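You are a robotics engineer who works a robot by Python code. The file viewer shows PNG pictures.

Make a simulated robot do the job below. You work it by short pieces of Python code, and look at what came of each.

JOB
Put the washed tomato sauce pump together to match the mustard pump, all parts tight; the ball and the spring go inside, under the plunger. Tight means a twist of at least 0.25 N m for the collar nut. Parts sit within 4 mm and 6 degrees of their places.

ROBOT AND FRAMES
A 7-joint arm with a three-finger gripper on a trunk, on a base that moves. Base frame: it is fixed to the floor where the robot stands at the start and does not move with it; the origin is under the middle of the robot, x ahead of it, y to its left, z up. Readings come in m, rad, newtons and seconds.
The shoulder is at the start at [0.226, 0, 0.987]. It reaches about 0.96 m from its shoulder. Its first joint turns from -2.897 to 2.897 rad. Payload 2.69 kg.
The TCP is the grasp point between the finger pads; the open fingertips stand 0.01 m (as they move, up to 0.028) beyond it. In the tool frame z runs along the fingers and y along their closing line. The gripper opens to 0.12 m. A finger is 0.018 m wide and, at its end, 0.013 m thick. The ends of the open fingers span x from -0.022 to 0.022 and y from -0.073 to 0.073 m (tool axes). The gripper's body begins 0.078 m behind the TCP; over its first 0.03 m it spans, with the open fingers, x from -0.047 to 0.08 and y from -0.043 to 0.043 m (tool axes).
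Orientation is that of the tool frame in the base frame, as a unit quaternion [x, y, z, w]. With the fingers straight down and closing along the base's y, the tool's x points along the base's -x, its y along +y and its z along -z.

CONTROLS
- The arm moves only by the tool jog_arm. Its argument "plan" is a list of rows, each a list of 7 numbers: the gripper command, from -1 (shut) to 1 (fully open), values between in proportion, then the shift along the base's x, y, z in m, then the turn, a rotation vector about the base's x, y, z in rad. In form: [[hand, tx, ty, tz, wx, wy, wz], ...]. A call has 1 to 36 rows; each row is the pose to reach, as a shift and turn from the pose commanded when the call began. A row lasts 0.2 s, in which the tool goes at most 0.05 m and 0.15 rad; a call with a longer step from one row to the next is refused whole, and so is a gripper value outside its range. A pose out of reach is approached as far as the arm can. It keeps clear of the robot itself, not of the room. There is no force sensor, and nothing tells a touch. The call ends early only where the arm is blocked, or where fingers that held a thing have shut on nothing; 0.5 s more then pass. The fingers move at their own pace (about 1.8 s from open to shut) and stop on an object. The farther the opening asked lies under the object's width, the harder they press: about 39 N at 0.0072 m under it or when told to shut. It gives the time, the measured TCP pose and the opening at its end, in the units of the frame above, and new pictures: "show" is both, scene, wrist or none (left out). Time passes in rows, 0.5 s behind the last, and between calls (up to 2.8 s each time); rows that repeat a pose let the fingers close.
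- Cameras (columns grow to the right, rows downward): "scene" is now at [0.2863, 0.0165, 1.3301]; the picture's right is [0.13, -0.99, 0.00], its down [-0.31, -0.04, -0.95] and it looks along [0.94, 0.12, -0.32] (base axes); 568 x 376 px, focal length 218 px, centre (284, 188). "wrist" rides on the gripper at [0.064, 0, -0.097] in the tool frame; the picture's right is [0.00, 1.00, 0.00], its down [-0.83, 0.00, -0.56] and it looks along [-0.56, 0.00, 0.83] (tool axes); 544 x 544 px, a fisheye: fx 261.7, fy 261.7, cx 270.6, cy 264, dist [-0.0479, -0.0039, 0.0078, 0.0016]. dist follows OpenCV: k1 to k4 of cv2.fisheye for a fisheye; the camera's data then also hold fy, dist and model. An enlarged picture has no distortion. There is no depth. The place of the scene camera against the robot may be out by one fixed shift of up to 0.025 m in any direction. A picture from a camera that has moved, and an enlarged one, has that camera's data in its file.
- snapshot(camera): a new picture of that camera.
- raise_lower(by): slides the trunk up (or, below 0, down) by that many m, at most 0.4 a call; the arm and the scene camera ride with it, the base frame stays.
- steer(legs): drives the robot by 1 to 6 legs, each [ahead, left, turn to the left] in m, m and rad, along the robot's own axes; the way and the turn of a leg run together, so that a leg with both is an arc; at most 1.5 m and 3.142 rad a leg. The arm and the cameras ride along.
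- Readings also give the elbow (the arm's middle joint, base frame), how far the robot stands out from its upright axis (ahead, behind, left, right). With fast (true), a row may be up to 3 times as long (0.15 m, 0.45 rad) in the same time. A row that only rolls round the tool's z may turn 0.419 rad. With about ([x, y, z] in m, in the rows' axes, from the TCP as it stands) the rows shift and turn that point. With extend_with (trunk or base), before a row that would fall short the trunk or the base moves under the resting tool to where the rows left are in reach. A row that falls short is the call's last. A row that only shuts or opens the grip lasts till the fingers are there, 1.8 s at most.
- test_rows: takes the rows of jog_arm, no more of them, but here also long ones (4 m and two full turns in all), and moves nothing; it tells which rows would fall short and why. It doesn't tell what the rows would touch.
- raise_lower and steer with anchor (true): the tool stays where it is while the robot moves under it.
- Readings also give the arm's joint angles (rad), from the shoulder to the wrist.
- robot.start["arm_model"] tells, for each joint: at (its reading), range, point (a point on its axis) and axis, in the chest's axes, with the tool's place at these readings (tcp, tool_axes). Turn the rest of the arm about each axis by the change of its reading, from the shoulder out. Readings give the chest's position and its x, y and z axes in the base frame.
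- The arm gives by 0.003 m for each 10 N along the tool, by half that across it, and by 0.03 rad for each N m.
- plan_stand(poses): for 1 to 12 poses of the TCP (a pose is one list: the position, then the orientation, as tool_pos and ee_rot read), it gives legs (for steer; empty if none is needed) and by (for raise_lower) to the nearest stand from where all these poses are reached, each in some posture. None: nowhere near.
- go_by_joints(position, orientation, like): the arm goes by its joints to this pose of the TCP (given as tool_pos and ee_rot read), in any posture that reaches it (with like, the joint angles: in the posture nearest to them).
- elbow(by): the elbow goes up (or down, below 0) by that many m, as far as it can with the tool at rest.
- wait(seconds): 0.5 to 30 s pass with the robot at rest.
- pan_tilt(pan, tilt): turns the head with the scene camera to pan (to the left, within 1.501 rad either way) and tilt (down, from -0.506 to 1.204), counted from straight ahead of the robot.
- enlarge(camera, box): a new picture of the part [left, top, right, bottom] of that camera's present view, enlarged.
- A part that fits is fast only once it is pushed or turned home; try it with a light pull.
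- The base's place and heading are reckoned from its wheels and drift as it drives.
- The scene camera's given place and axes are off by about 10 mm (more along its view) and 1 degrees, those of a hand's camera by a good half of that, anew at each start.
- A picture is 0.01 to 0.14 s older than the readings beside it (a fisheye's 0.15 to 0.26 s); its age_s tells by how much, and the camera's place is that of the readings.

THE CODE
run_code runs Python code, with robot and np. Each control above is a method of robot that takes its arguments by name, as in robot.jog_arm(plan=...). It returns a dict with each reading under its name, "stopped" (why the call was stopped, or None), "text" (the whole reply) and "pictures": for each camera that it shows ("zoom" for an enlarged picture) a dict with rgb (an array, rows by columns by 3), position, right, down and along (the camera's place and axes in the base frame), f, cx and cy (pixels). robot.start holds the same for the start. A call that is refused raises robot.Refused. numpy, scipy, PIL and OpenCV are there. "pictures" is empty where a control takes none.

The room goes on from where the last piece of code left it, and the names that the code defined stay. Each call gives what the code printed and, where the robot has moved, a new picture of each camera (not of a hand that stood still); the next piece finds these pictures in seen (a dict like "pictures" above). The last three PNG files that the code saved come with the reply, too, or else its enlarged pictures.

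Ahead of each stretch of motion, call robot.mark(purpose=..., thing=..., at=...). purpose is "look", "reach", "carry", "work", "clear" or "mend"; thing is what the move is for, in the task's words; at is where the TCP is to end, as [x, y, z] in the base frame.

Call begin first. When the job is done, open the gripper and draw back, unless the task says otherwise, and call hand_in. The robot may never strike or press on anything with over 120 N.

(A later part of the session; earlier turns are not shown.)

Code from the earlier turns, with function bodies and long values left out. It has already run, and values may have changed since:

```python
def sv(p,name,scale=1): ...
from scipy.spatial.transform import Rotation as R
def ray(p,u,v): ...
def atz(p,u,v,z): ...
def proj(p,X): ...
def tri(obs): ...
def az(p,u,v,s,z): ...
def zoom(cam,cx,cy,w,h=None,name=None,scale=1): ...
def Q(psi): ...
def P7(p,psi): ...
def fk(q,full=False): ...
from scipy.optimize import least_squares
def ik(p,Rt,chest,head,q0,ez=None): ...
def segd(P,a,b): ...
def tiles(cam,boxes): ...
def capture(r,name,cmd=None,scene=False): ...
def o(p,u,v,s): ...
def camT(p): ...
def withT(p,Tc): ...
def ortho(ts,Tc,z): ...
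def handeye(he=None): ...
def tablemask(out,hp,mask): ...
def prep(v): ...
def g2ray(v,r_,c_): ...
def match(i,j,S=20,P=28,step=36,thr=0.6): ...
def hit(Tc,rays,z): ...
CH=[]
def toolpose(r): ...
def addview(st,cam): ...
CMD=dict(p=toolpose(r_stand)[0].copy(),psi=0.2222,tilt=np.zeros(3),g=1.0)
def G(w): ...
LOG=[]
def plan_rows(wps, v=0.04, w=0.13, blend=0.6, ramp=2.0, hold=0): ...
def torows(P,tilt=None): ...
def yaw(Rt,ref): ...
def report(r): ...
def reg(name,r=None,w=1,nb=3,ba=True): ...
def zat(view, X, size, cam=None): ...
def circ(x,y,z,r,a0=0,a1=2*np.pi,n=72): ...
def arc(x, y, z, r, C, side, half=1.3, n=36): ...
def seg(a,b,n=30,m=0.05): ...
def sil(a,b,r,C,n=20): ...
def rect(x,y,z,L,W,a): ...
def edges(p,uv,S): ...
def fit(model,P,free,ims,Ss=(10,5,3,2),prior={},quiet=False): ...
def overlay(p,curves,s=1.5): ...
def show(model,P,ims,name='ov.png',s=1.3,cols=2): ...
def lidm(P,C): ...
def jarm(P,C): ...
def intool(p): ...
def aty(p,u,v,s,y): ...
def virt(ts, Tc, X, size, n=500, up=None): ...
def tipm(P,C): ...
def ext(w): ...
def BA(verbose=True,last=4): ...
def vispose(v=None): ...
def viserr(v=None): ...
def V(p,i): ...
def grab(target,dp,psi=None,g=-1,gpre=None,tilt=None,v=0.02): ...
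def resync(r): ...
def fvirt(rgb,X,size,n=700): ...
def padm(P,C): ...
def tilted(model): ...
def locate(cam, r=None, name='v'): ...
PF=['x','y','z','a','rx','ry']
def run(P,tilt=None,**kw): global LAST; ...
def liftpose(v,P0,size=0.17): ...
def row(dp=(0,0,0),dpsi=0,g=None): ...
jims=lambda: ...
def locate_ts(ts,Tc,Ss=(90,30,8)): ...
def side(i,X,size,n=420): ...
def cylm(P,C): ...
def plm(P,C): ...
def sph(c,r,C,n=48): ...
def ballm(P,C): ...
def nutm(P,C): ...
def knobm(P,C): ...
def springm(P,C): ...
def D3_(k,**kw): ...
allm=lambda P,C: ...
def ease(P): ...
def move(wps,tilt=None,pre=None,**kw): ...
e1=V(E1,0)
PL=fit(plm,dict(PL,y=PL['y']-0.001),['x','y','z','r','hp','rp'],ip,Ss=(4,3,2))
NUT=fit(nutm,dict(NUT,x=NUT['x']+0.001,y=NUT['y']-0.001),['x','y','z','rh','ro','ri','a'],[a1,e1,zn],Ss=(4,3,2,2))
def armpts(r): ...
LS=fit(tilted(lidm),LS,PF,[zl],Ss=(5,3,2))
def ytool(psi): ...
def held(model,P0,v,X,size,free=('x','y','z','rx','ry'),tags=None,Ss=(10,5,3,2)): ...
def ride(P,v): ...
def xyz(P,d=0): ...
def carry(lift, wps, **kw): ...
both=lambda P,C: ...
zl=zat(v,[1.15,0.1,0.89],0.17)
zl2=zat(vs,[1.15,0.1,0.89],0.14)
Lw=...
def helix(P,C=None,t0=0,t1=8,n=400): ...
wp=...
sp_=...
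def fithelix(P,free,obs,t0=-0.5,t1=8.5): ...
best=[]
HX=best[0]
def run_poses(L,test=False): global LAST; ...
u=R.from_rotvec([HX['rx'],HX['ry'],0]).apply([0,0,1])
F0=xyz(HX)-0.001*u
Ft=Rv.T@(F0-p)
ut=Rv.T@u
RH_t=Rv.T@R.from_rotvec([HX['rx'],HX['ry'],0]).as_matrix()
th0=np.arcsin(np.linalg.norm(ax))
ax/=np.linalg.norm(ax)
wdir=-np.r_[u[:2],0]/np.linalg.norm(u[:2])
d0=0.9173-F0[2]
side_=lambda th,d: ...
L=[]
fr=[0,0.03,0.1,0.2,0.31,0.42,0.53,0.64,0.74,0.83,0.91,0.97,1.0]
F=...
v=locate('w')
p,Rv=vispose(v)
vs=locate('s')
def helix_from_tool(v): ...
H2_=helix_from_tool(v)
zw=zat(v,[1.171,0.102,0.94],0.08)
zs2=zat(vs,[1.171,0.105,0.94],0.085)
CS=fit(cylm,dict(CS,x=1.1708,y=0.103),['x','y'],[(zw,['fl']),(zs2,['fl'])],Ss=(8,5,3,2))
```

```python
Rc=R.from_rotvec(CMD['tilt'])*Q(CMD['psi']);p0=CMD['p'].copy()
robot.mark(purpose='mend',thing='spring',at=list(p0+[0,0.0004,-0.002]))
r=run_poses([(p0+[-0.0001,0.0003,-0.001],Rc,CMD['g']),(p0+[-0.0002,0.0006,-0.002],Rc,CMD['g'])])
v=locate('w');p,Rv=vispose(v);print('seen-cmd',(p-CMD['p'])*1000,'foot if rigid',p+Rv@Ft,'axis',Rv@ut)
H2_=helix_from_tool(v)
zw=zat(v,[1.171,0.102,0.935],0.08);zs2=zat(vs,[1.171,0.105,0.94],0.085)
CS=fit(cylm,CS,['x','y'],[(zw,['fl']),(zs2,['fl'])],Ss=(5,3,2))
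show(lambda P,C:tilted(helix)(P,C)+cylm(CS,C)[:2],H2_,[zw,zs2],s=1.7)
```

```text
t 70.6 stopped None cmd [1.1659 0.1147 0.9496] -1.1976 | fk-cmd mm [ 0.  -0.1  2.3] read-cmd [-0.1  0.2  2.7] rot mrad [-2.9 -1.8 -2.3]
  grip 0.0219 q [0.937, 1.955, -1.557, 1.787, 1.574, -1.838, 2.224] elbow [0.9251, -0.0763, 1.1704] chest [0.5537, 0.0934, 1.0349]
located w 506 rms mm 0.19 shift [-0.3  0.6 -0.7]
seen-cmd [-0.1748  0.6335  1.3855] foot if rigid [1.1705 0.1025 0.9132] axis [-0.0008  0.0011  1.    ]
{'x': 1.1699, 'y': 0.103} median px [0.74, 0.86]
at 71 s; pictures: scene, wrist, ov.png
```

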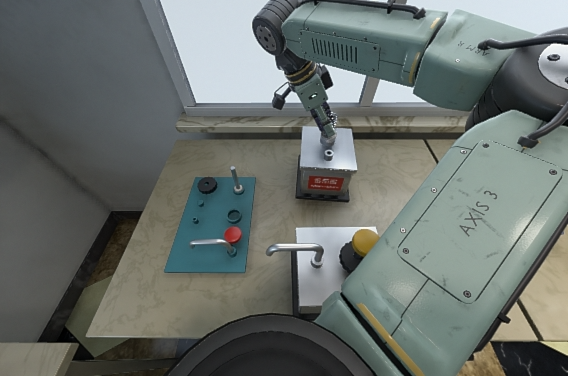

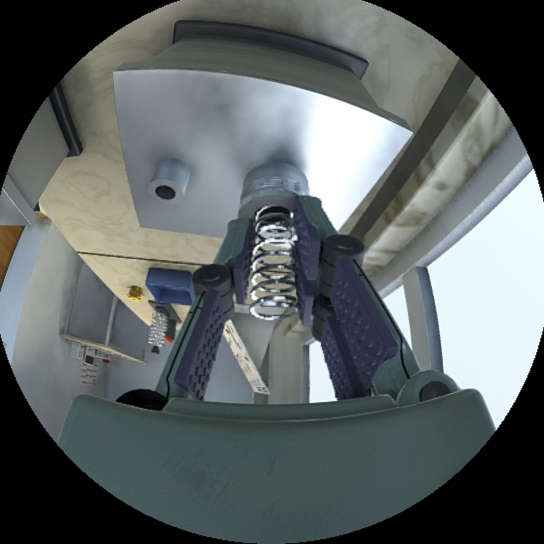

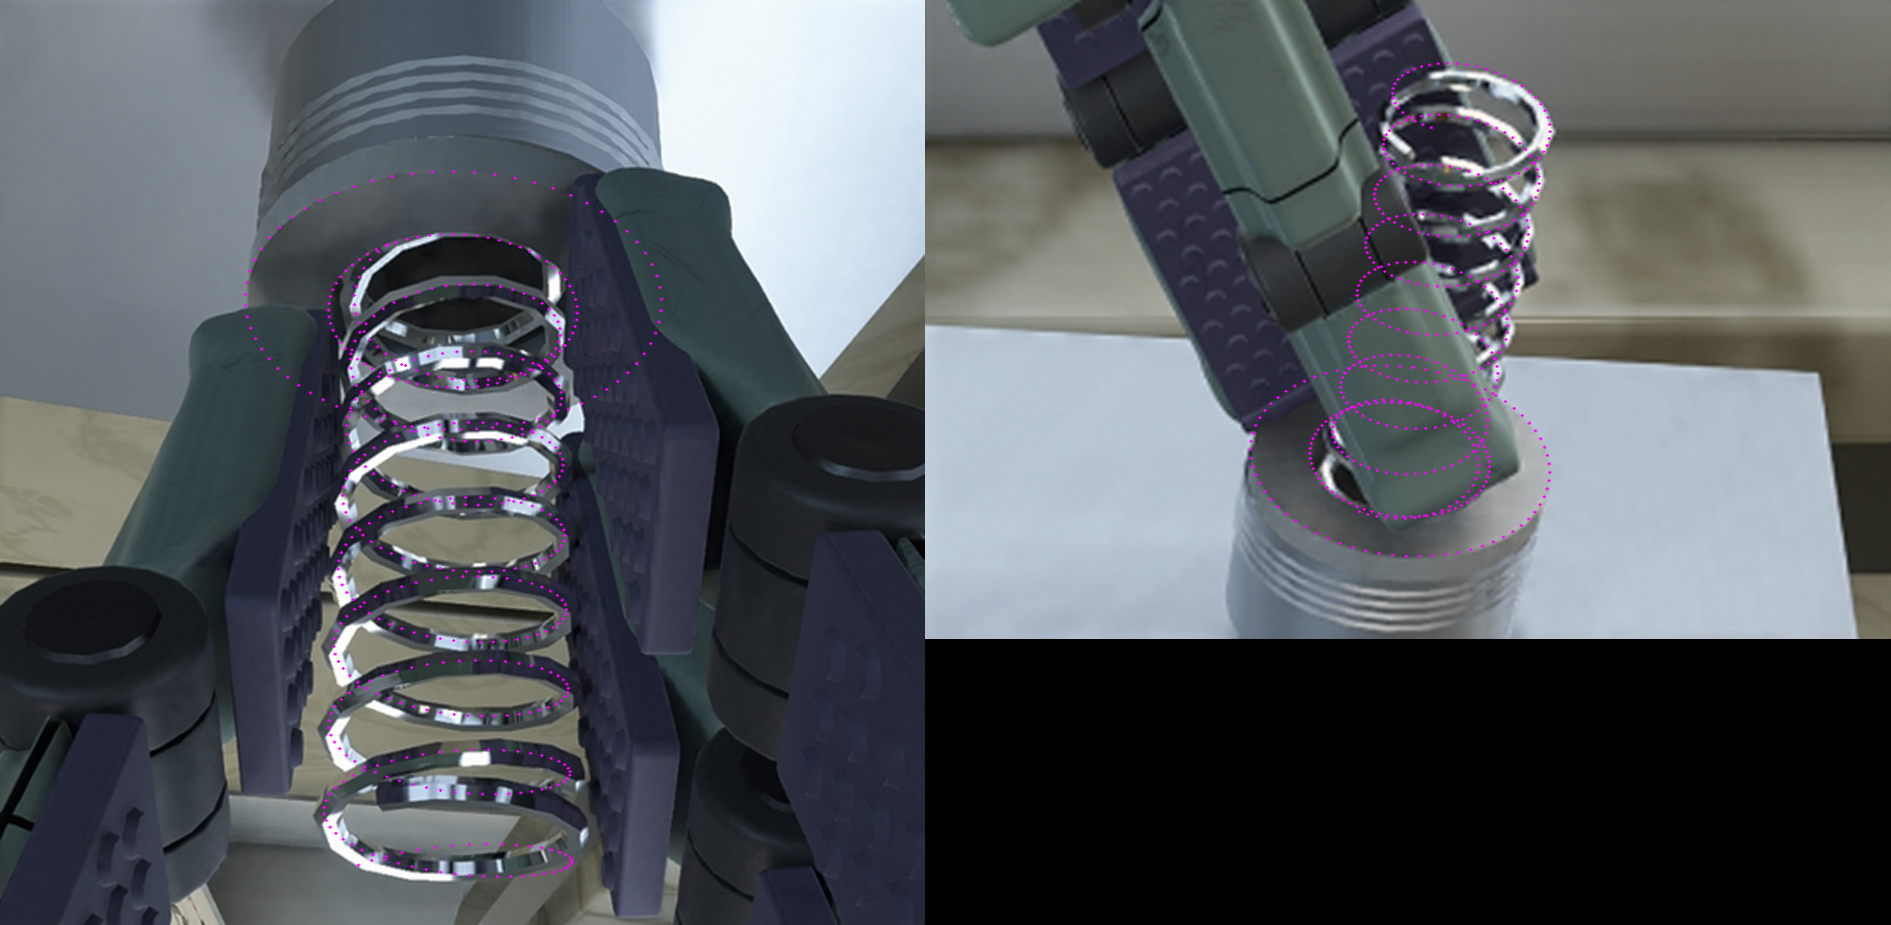

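```python
robot.mark(purpose='clear',thing='spring',at=list(CMD['p']))
r=run_poses([(CMD['p'].copy(),Rc,G(0.027))])
zw=zat(v,[1.171,0.102,0.93],0.08);zs2=zat(vs,[1.171,0.105,0.93],0.1)
show(None,None,[zw,zs2],s=1.4)
```

```text
t 71.1 stopped None cmd [1.1659 0.1147 0.9496] -1.1976 | fk-cmd mm [-0.2  0.1  0.6] read-cmd [0.9 1.8 1.9] rot mrad [-1.9 -1.7 -3.1]
  grip 0.0276 q [0.937, 1.953, -1.559, 1.789, 1.573, -1.836, 2.227] elbow [0.9272, -0.078, 1.1695] chest [0.5537, 0.0934, 1.0348]
at 71 s; pictures: scene, wrist, ov.png
```

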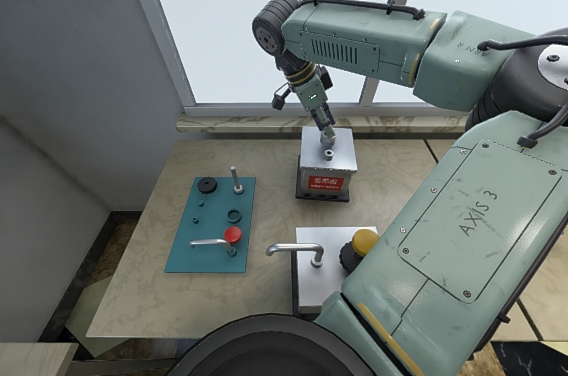

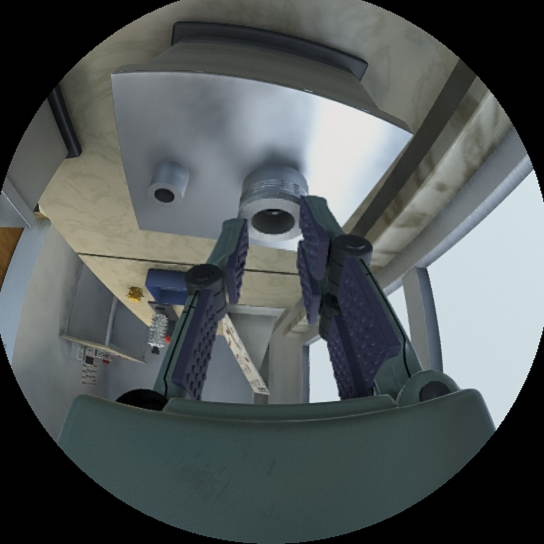

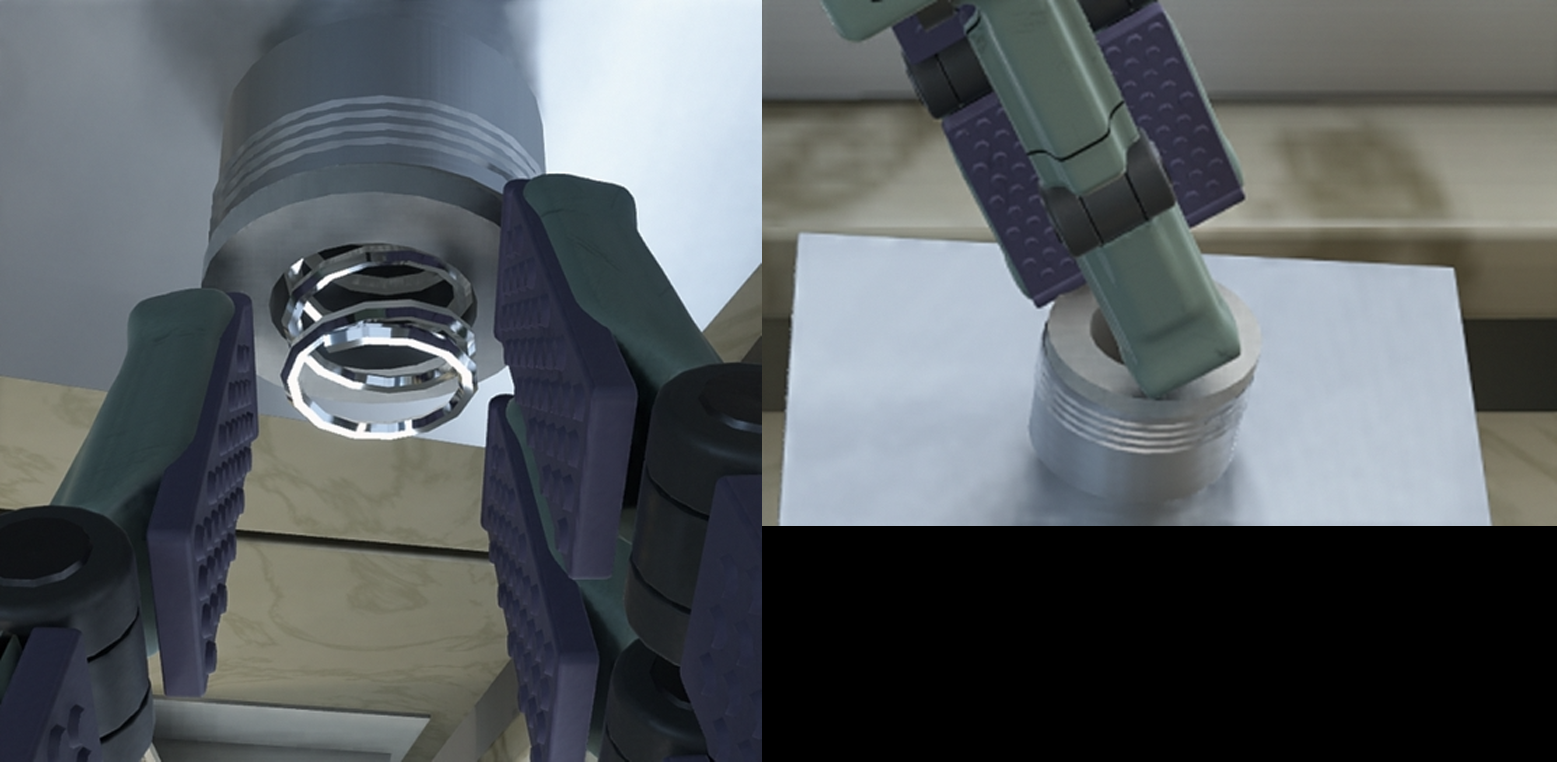

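```python
psP=-0.7;b=xyz(PL)-0.0012*ytool(psP);g=G(0.03)
robot.mark(purpose='reach',thing='plunger',at=[b[0],b[1],0.857])
p0=CMD['p'].copy()
r=move([(p0+[-0.004,0.01,0.022],-1.18,G(0.027)),([b[0],b[1],0.945],psP,g),([b[0],b[1],0.898],psP,g)],tilt=[0,0,0],v=0.028,ramp=3)
v=locate('w');dp,dr=viserr(v);vs=locate('s')
def plm(P,C):
    x,y,z=P['x'],P['y'],P['z']
    return [('top',arc(x,y,z,P['rt'],C,1))]+[('sil',s) for s in sil([x,y,z-0.004],[x,y,z-0.035],P['r'],C)]+[('sil2',s) for s in sil([x,y,z-0.04],[x,y,z-0.08],P['r'],C)]+[('pis',arc(x,y,z-P['hp'],P['rp'],C,0,2.2))]+[('psil',s) for s in sil([x,y,z-P['hp']-0.001],[x,y,z-P['h']+0.003],P['rp'],C,10)]+[('_bot',arc(x,y,z-P['h'],P['rp'],C,0))]
PL['h']=0.0995
z=zat(v,xyz(PL,0.04),0.09);zs=zat(vs,xyz(PL,0.05),0.11)
PL2=fit(tilted(plm),PL,['x','y','z','rx','ry','r','rt','rp','hp'],[(z,['top','sil','sil2','pis']),(zs,['top','sil','sil2','pis']),(e1,['top','sil','sil2','pis'])],Ss=(5,3,2))
zs2=zat(vs,[1.171,0.105,0.91],0.08);CS=fit(cylm,CS,['x','y'],[(zs2,['fl','bore'])],Ss=(5,3,2))
show(lambda P,C:tilted(plm)(P,C)+cylm(CS,C)[:2],PL2,[z,zs,zs2],s=1.5)
zn3=zat(v,xyz(NUT),0.07)
```

```text
t 74.8 stopped None cmd [1.0457 0.3315 0.898 ] -0.7 | fk-cmd mm [-0.5 -0.3  1.2] read-cmd [0.5 0.2 1.5] rot mrad [ 2.8 -4.6  2.3]
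  grip 0.0301 q [0.721, 1.738, -1.417, 1.962, 1.78, -1.644, 2.182] elbow [0.981, -0.0207, 1.1006] chest [0.5539, 0.0934, 1.0348]
located w 839 rms mm 0.2 shift [ 0.5 -0.9 -1.3]
seen TCP [1.0457 0.3303 0.8979] seen-cmd mm [-0.01 -1.17 -0.05] rot mrad [ 1.9 -3.8  4.1]
located s 264 rms mm 0.13 shift [ 0.1 -0.2 -0.1]
{'x': 1.0464, 'y': 0.3324, 'z': 0.8659, 'rx': 0.0003, 'ry': 0.0003, 'r': 0.006, 'rt': 0.005, 'rp': 0.0117, 'hp': 0.0857} median px [0.07, 0.11, 0.13]
{'x': 1.1698, 'y': 0.1028} median px [0.19]
at 75 s; pictures: scene, wrist, ov.png
```

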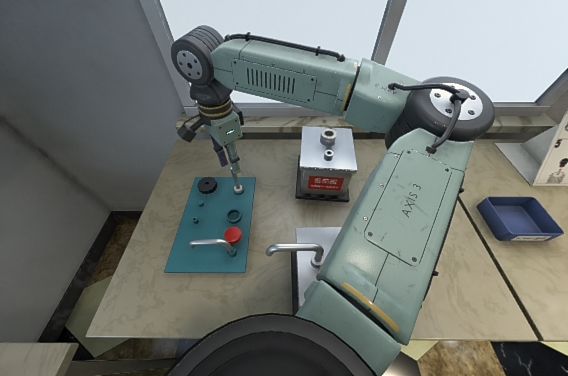

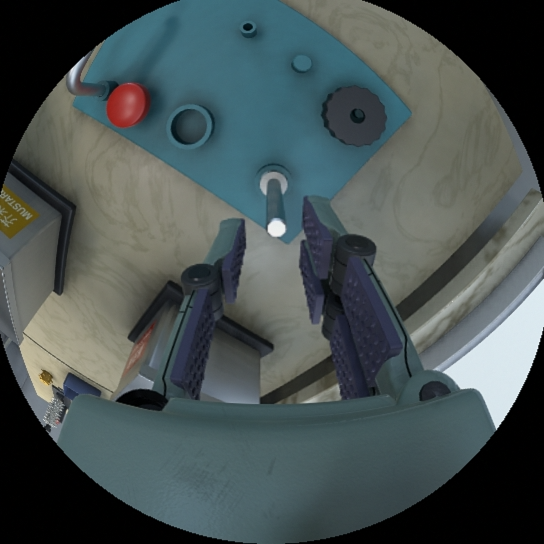

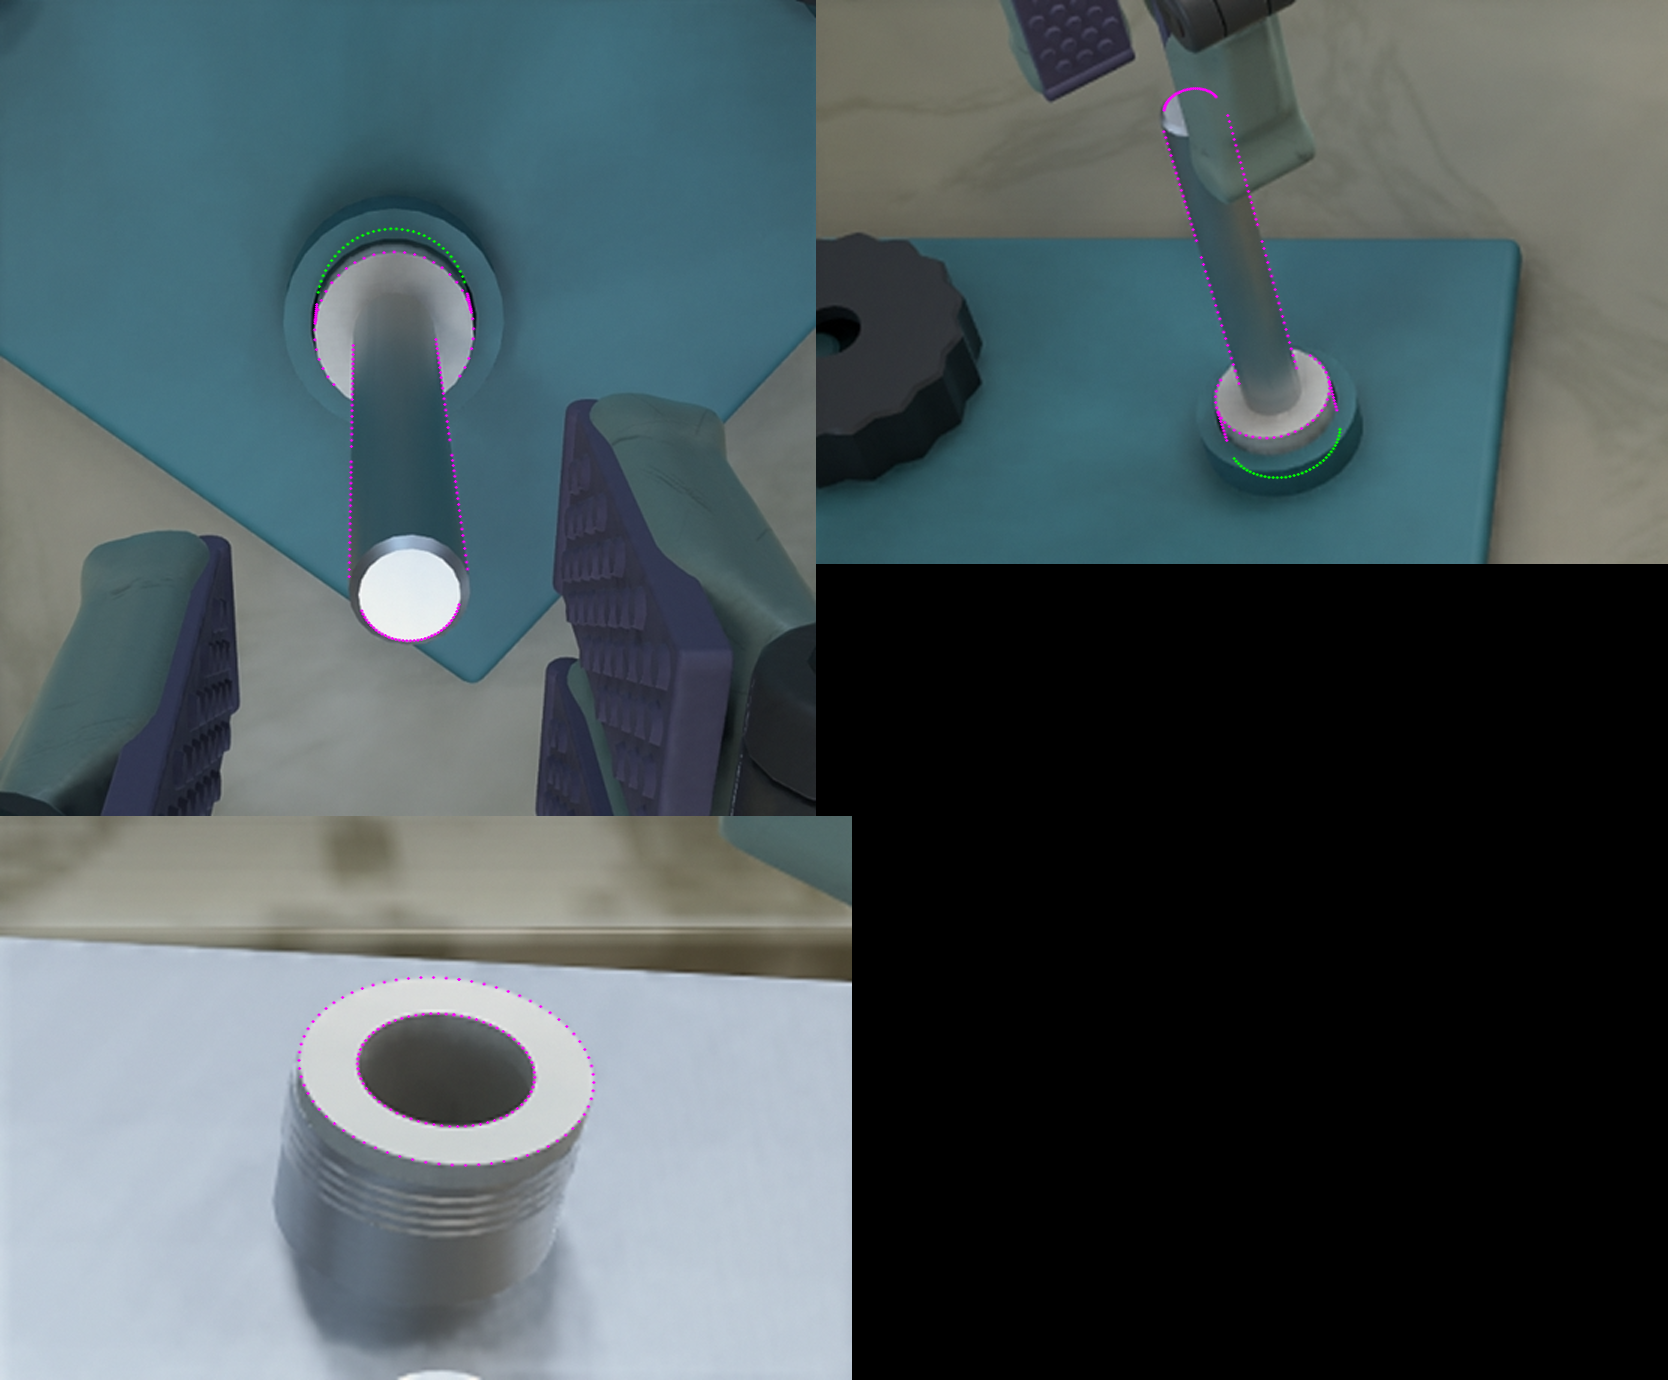

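```python
PL=PL2
def plm(P,C):
    x,y,z=P['x'],P['y'],P['z']
    return [('top',circ(x,y,z,P['rt'],n=48))]+[('sil',s) for s in sil([x,y,z-0.004],[x,y,z-0.035],P['r'],C)]+[('sil2',s) for s in sil([x,y,z-0.04],[x,y,z-0.08],P['r'],C)]+[('pis',arc(x,y,z-P['hp'],P['rp'],C,0,2.2))]+[('psil',s) for s in sil([x,y,z-P['hp']-0.001],[x,y,z-P['h']+0.003],P['rp'],C,10)]+[('_bot',arc(x,y,z-P['h'],P['rp'],C,0))]
tg=xyz(PL)-0.0012*ytool(psP);tg[2]=0.8585
robot.mark(purpose='reach',thing='plunger',at=list(tg))
r=grab(tg,np.array([0,-0.0008,0.0003]),gpre=G(0.024),v=0.013)
v=locate('w');dp,dr=viserr(v)
PH,z=held(plm,PL,v,xyz(PL,0.03),0.08,tags=['top','sil2','pis'],free=('x','y','rx','ry'));show(tilted(plm),PH,[z],s=1.6)
```

```text
t 77.2 stopped None cmd [1.0456 0.3322 0.8582] -0.7 | fk-cmd mm [-0.4  0.  -0.3] read-cmd [-0.2  1.   0.1] rot mrad [ 0.4 -3.4  3.4]
  grip 0.0101 q [0.719, 1.696, -1.496, 1.984, 1.712, -1.588, 2.19] elbow [0.9822, -0.0224, 1.0816] chest [0.5539, 0.0934, 1.0345]
located w 749 rms mm 0.19 shift [ 0.4 -0.4 -0.5]
seen TCP [1.0457 0.332  0.8573] seen-cmd mm [ 0.03 -0.22 -0.89] rot mrad [ 1.6 -2.8  4.4]
{'x': 1.0465, 'y': 0.3327, 'rx': -0.0037, 'ry': -0.0002} median px [0.18]
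in tool mm [-0.21  1.12 -8.61] axis mrad [    1.4     5.8 -1000. ]
at 77 s; pictures: scene, wrist, ov.png
```

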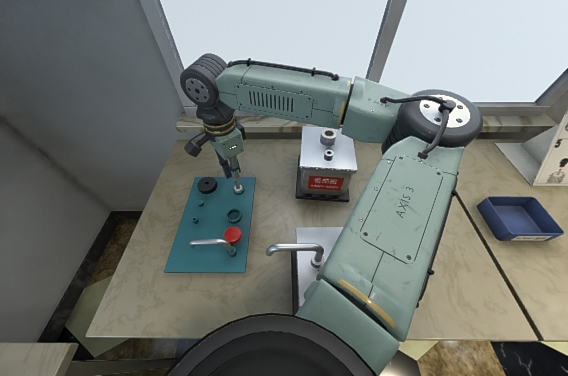

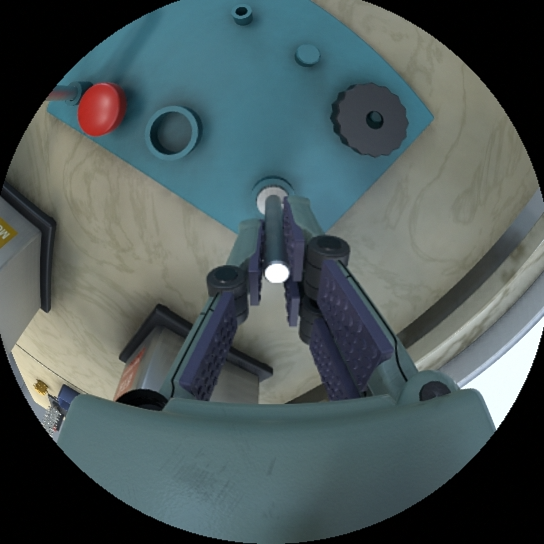

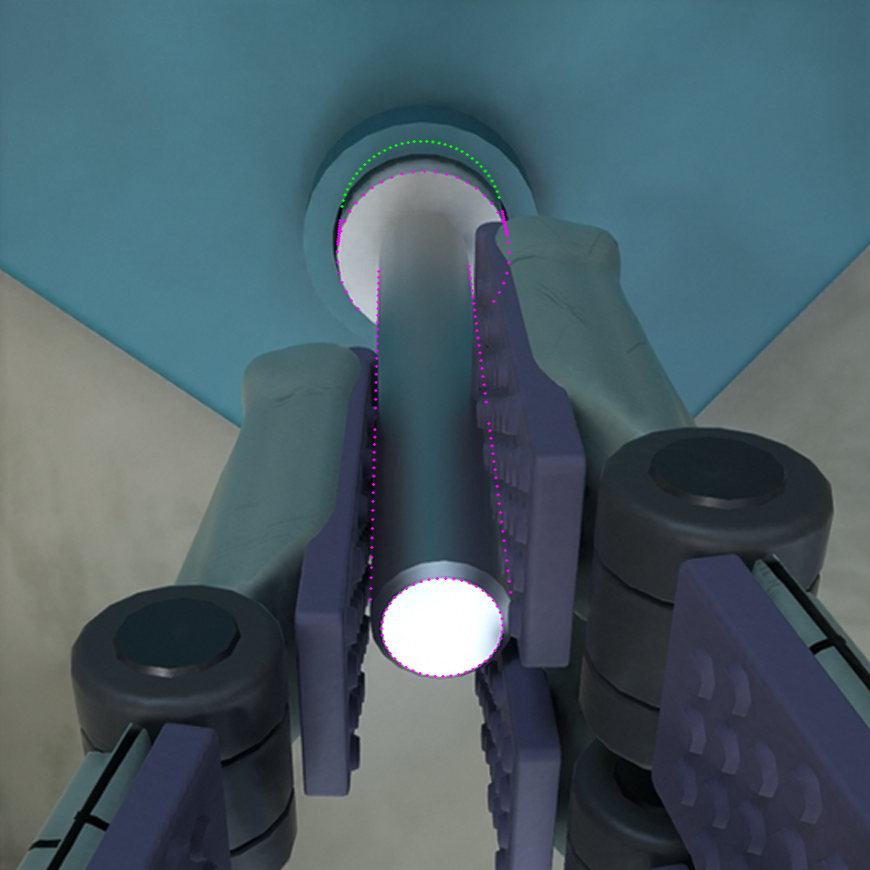

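```python
ps=-1.35;t=np.array([CS['x'],CS['y'],0])-0.0006*ytool(ps)
robot.mark(purpose='carry',thing='plunger',at=[t[0],t[1],0.96])
p0=CMD['p'].copy();m=p0+(t-p0)*0.45
r=carry([0.002,0.006],[([p0[0],p0[1],0.93],psP,-1),([m[0],m[1],1.025],-1.0,-1),([t[0],t[1],1.032],ps,-1),([t[0],t[1],1.0125],ps,-1)],v=0.028,w=0.1,ramp=3)
v=locate('w');dp,dr=viserr(v);vs=locate('s')
P0=ride(PH,v)
z=zat(v,xyz(P0,0.03),0.08);zb=zat(v,xyz(P0,0.1),0.055);zs2=zat(vs,xyz(P0,0.09),0.08)
tg_=['sil2','pis','psil']
PH2=fit(tilted(plm),P0,['x','y','z','rx','ry'],[(z,['top','pis']),(zb,['pis']),(zs2,tg_)],Ss=(5,3,2))
Cw=fit(cylm,CS,['x','y'],[(zb,['fl','bore'])],Ss=(5,3,2));Cs_=fit(cylm,CS,['x','y'],[(zs2,['fl','bore'])],Ss=(3,2))
print('foot',xyz(PH2,0.0995))
show(lambda P,C:tilted(plm)(P,C)+cylm(CS,C)[:2],PH2,[zb,zs2],s=1.7);show(None,None,[zb,zs2],'raw.png',s=1.7)
```

```text
t 81.7 stopped None cmd [1.1692 0.1027 1.0125] -1.35 | fk-cmd mm [-0.6  0.5 -0.6] read-cmd [0.7 0.7 0.4] rot mrad [4.2 2.8 3.6]
  grip 0.0101 q [1.072, 1.852, -1.297, 1.566, 1.866, -1.834, 2.142] elbow [0.9046, -0.1177, 1.1451] chest [0.5539, 0.0934, 1.035]
located w 988 rms mm 0.15 shift [ 0.1  0.9 -0.3]
seen TCP [1.169  0.1041 1.0117] seen-cmd mm [-0.18  1.38 -0.78] rot mrad [3.2 1.7 7.2]
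located s 402 rms mm 0.1 shift [ 0.1 -0.1 -0.1]
{'x': 1.1703, 'y': 0.104, 'z': 1.0201, 'rx': 0.0011, 'ry': 0.0081} median px [0.21, 0.47, 0.65]
{'x': 1.1702, 'y': 0.103} median px [0.6]
{'x': 1.1698, 'y': 0.1028} median px [0.24]
foot [1.1695 0.1041 0.9206]
at 82 s; pictures: scene, wrist, ov.png, raw.png
```

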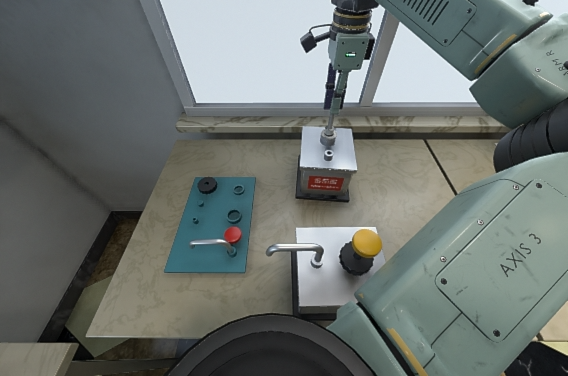

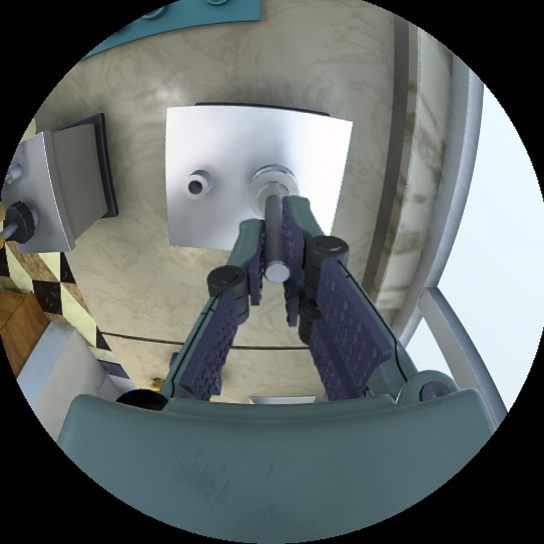

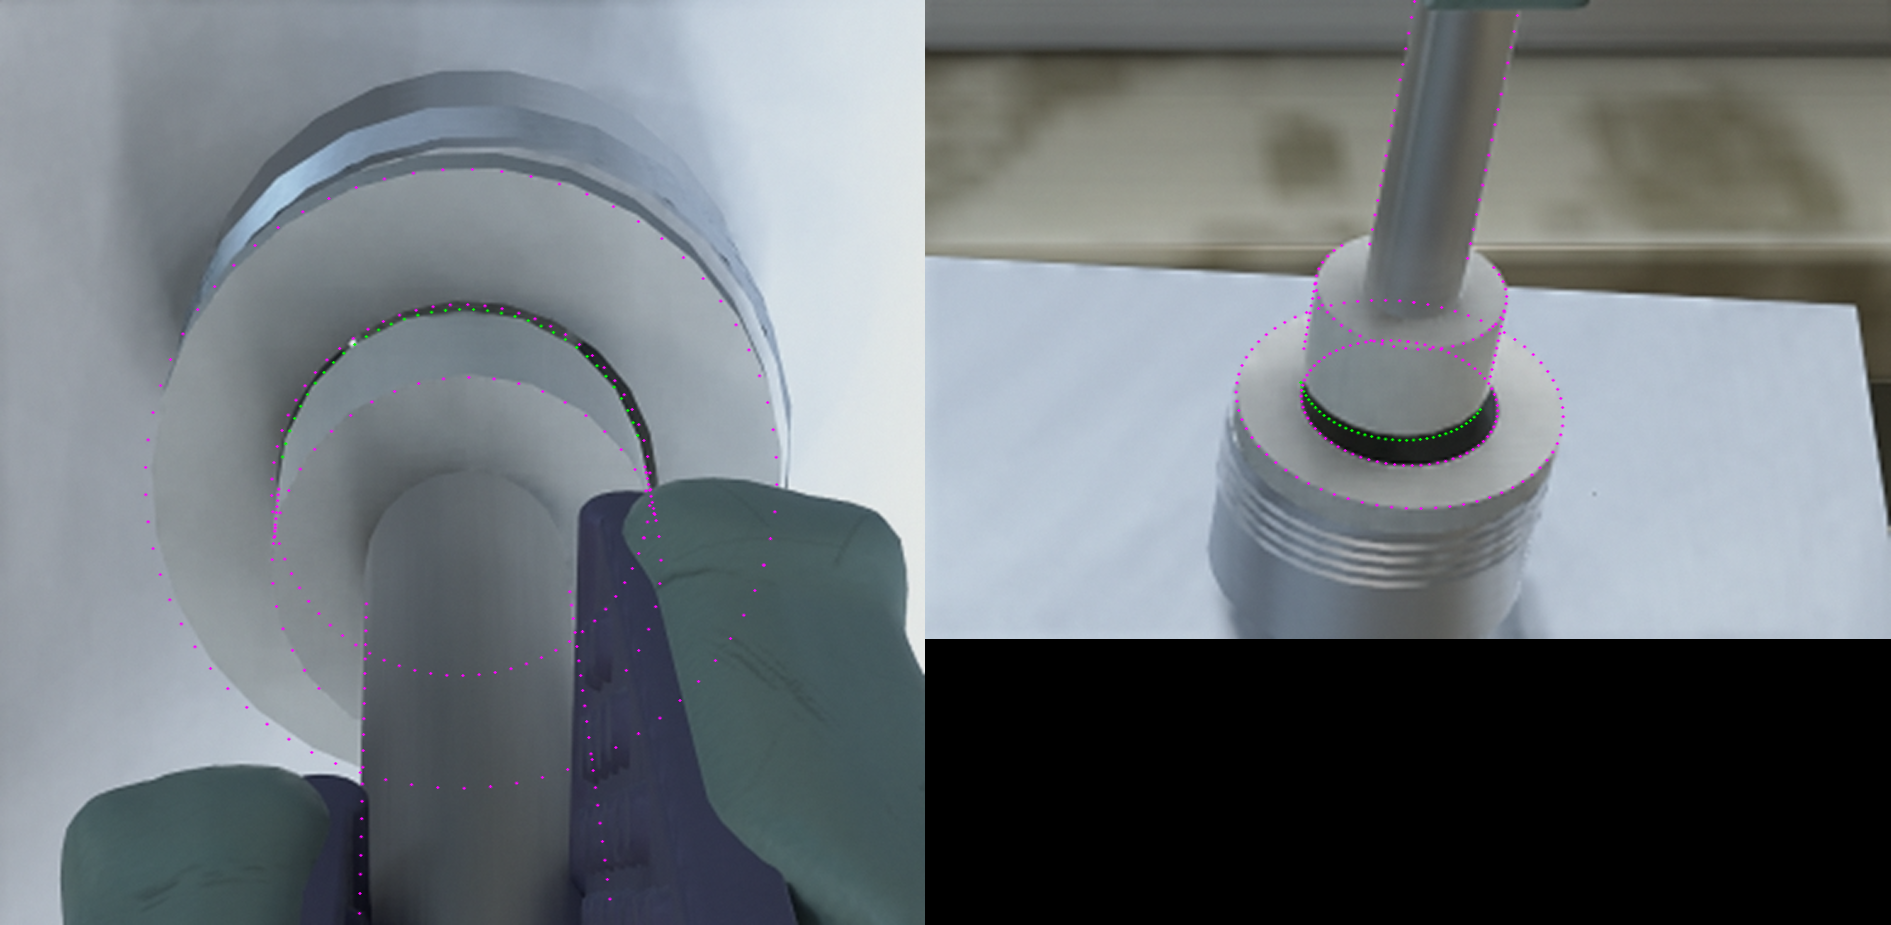

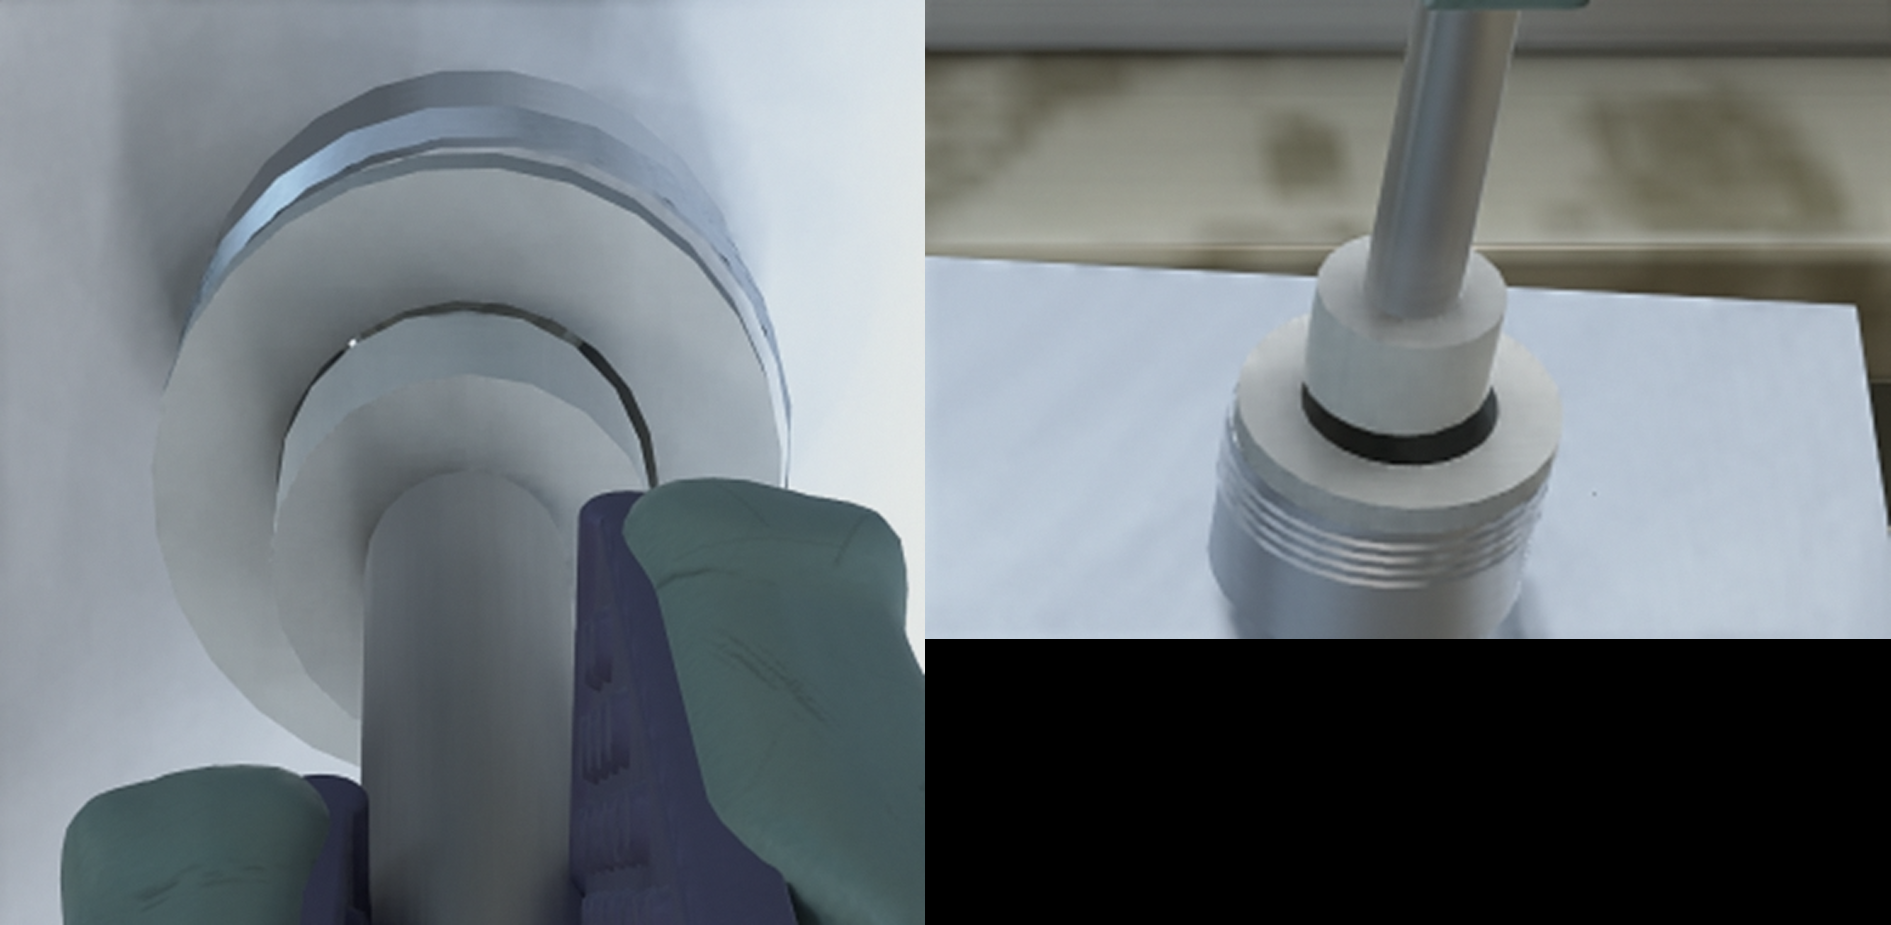

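```python
def plcheck(show_=True):
    global v,vs,PH2,zb,zs2,Cw,Cs_,PHs
    v=locate('w');viserr(v);vs=locate('s');P0=ride(PH,v)
    z=zat(v,xyz(P0,0.03),0.08);zb=zat(v,[CS['x'],CS['y'],0.92],0.055);zs2=zat(vs,[CS['x'],CS['y'],0.93],0.08)
    PH2=fit(tilted(plm),P0,['x','y','z','rx','ry'],[(z,['top','pis']),(zb,['pis'])],Ss=(5,3,2))
    PHs=fit(tilted(plm),PH2,['y','z'],[(zs2,['sil2','pis','psil'])],Ss=(5,3,2))
    Cw=fit(cylm,CS,['x','y'],[(zb,['fl','bore'])],Ss=(5,3,2));Cs_=fit(cylm,CS,['x','y'],[(zs2,['fl','bore'])],Ss=(3,2))
    p,Rv=vispose(v);print('top in tool',Rv.T@(xyz(PH2)-p)*1000)
    print('foot-bore mm: wrist',(xyz(PH2,0.0995)-xyz(Cw))*1000,'scene',(xyz(PHs,0.0995)-xyz(Cs_))*1000)
    show(None,None,[zb,zs2],s=1.7)
r=run([row((0.0004,-0.0005,-0.0015)),row((0.0005,-0.0006,-0.002))])
plcheck()
```

```text
t 82.3 stopped None cmd [1.1697 0.1021 1.0105] -1.35 | fk-cmd mm [-0.8  0.3  0.7] read-cmd [0.3 1.1 1. ] rot mrad [ 4.4  2.7 -2.9]
  grip 0.0101 q [1.073, 1.85, -1.297, 1.566, 1.864, -1.834, 2.147] elbow [0.9046, -0.1177, 1.1451] chest [0.5539, 0.0933, 1.035]
located w 988 rms mm 0.16 shift [-0.4  0.7  0.1]
seen TCP [1.1692 0.1031 1.0114] seen-cmd mm [-0.45  1.05  0.89] rot mrad [3.3 1.5 7.3]
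located s 403 rms mm 0.1 shift [ 0.1 -0.1 -0.2]
{'x': 1.1706, 'y': 0.1028, 'z': 1.0194, 'rx': 0.0036, 'ry': 0.0089} median px [0.14, 0.34]
{'y': 0.1024, 'z': 1.0195} median px [0.38]
{'x': 1.1701, 'y': 0.1031} median px [0.67]
{'x': 1.1698, 'y': 0.1028} median px [0.19]
top in tool [-0.6168  1.2696 -8.0417]
foot-bore mm: wrist [-0.3952  0.0992  2.633 ] scene [-0.063  -0.0139  2.7467]
at 82 s; pictures: scene, wrist, ov.png
```

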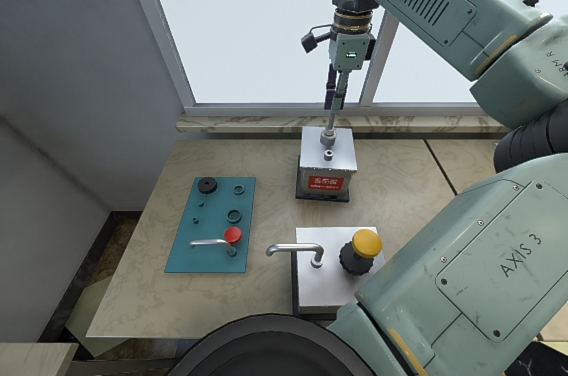

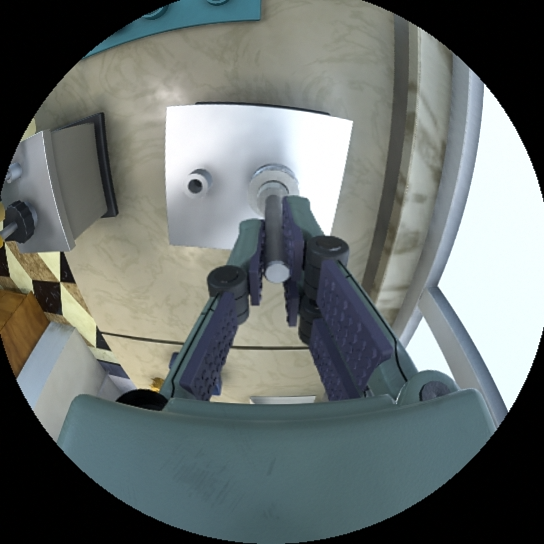

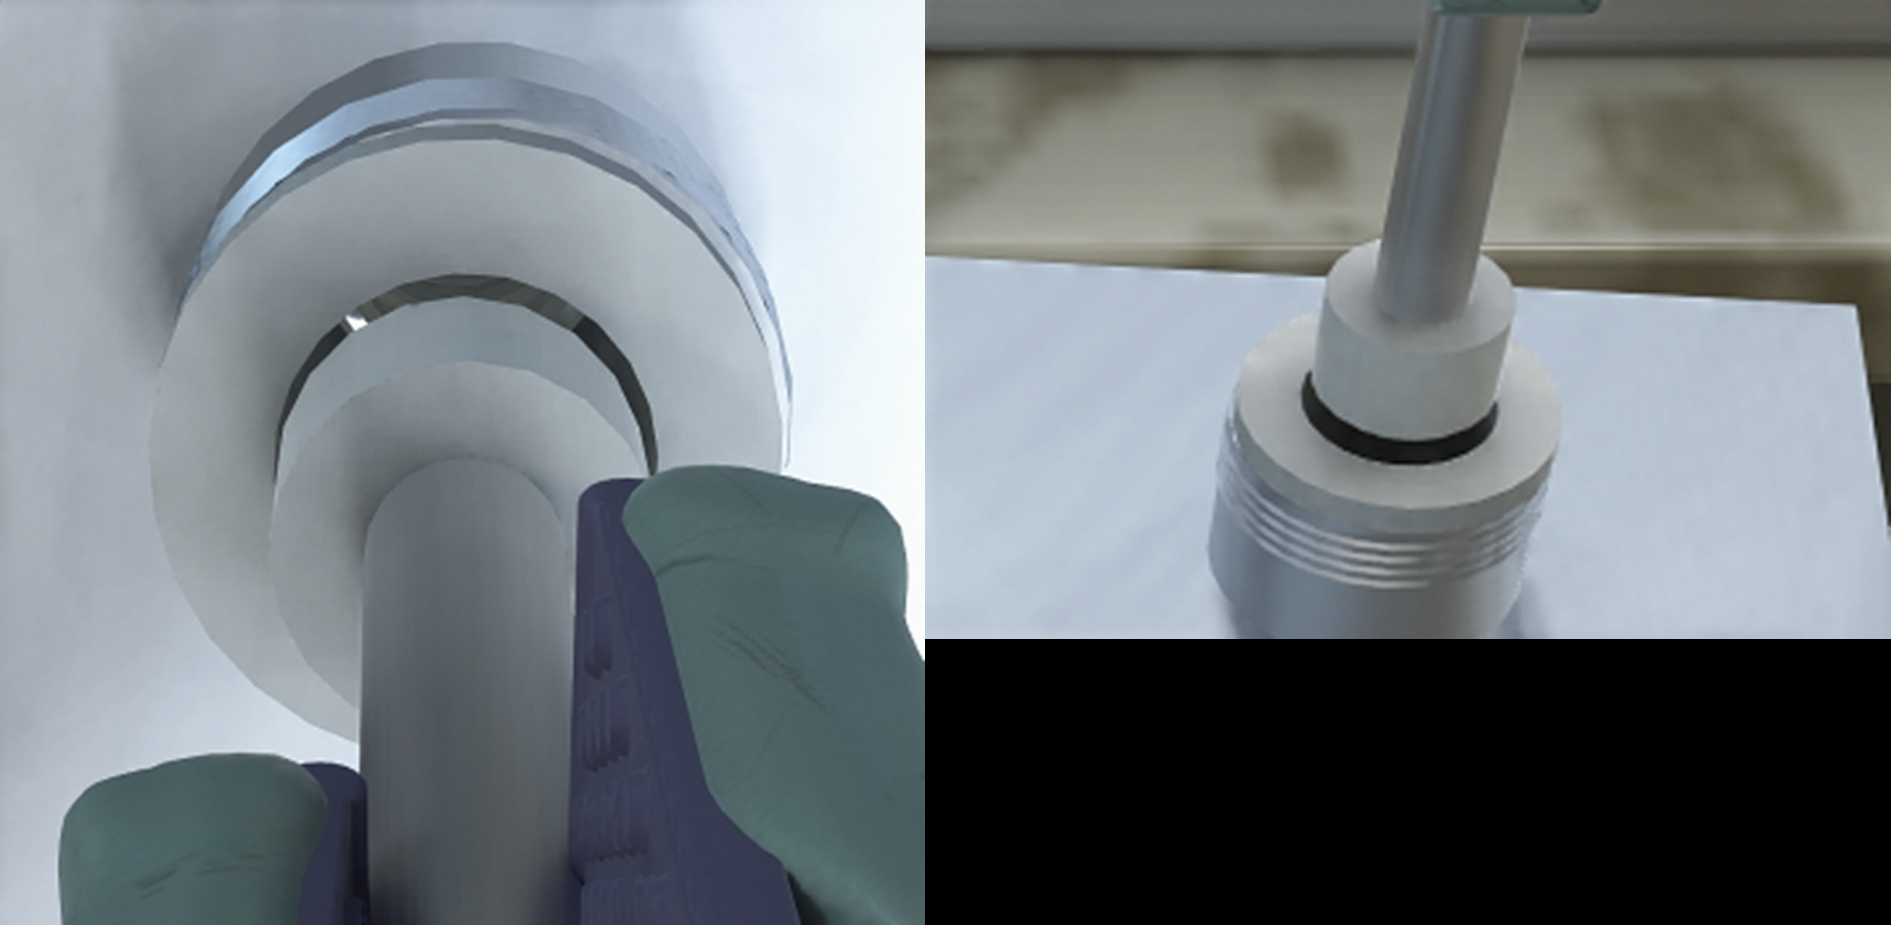

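```python
r=run([row((0.0003,0.0001,-0.002)),row((0.0003,0.0003,-0.005)),row((0.0003,0.0004,-0.0075)),row((0.0003,0.0004,-0.008))])
plcheck()
```

```text
t 83.3 stopped None cmd [1.17   0.1025 1.0025] -1.35 | fk-cmd mm [-0.8 -0.9  0.2] read-cmd [-0.4 -1.5  0.7] rot mrad [ 3.6  3.5 -3.8]
  grip 0.0101 q [1.077, 1.838, -1.306, 1.578, 1.854, -1.824, 2.15] elbow [0.9013, -0.1225, 1.1412] chest [0.5539, 0.0934, 1.035]
located w 972 rms mm 0.15 shift [ 0.2  0.6 -0.4]
seen TCP [1.1697 0.1023 1.0023] seen-cmd mm [-0.33 -0.2  -0.16] rot mrad [ 3.4  1.7 -1.4]
located s 406 rms mm 0.1 shift [ 0.  -0.  -0.1]
{'x': 1.171, 'y': 0.102, 'z': 1.0105, 'rx': 0.0036, 'ry': 0.0088} median px [0.16, 0.36]
{'y': 0.1021, 'z': 1.0111} median px [0.38]
{'x': 1.1701, 'y': 0.103} median px [0.65]
{'x': 1.1697, 'y': 0.1028} median px [0.33]
top in tool [-0.5591  1.2696 -8.128 ]
foot-bore mm: wrist [ 0.0234 -0.6852 -6.3275] scene [ 0.4388 -0.3813 -5.7278]
at 83 s; pictures: scene, wrist, ov.png
```

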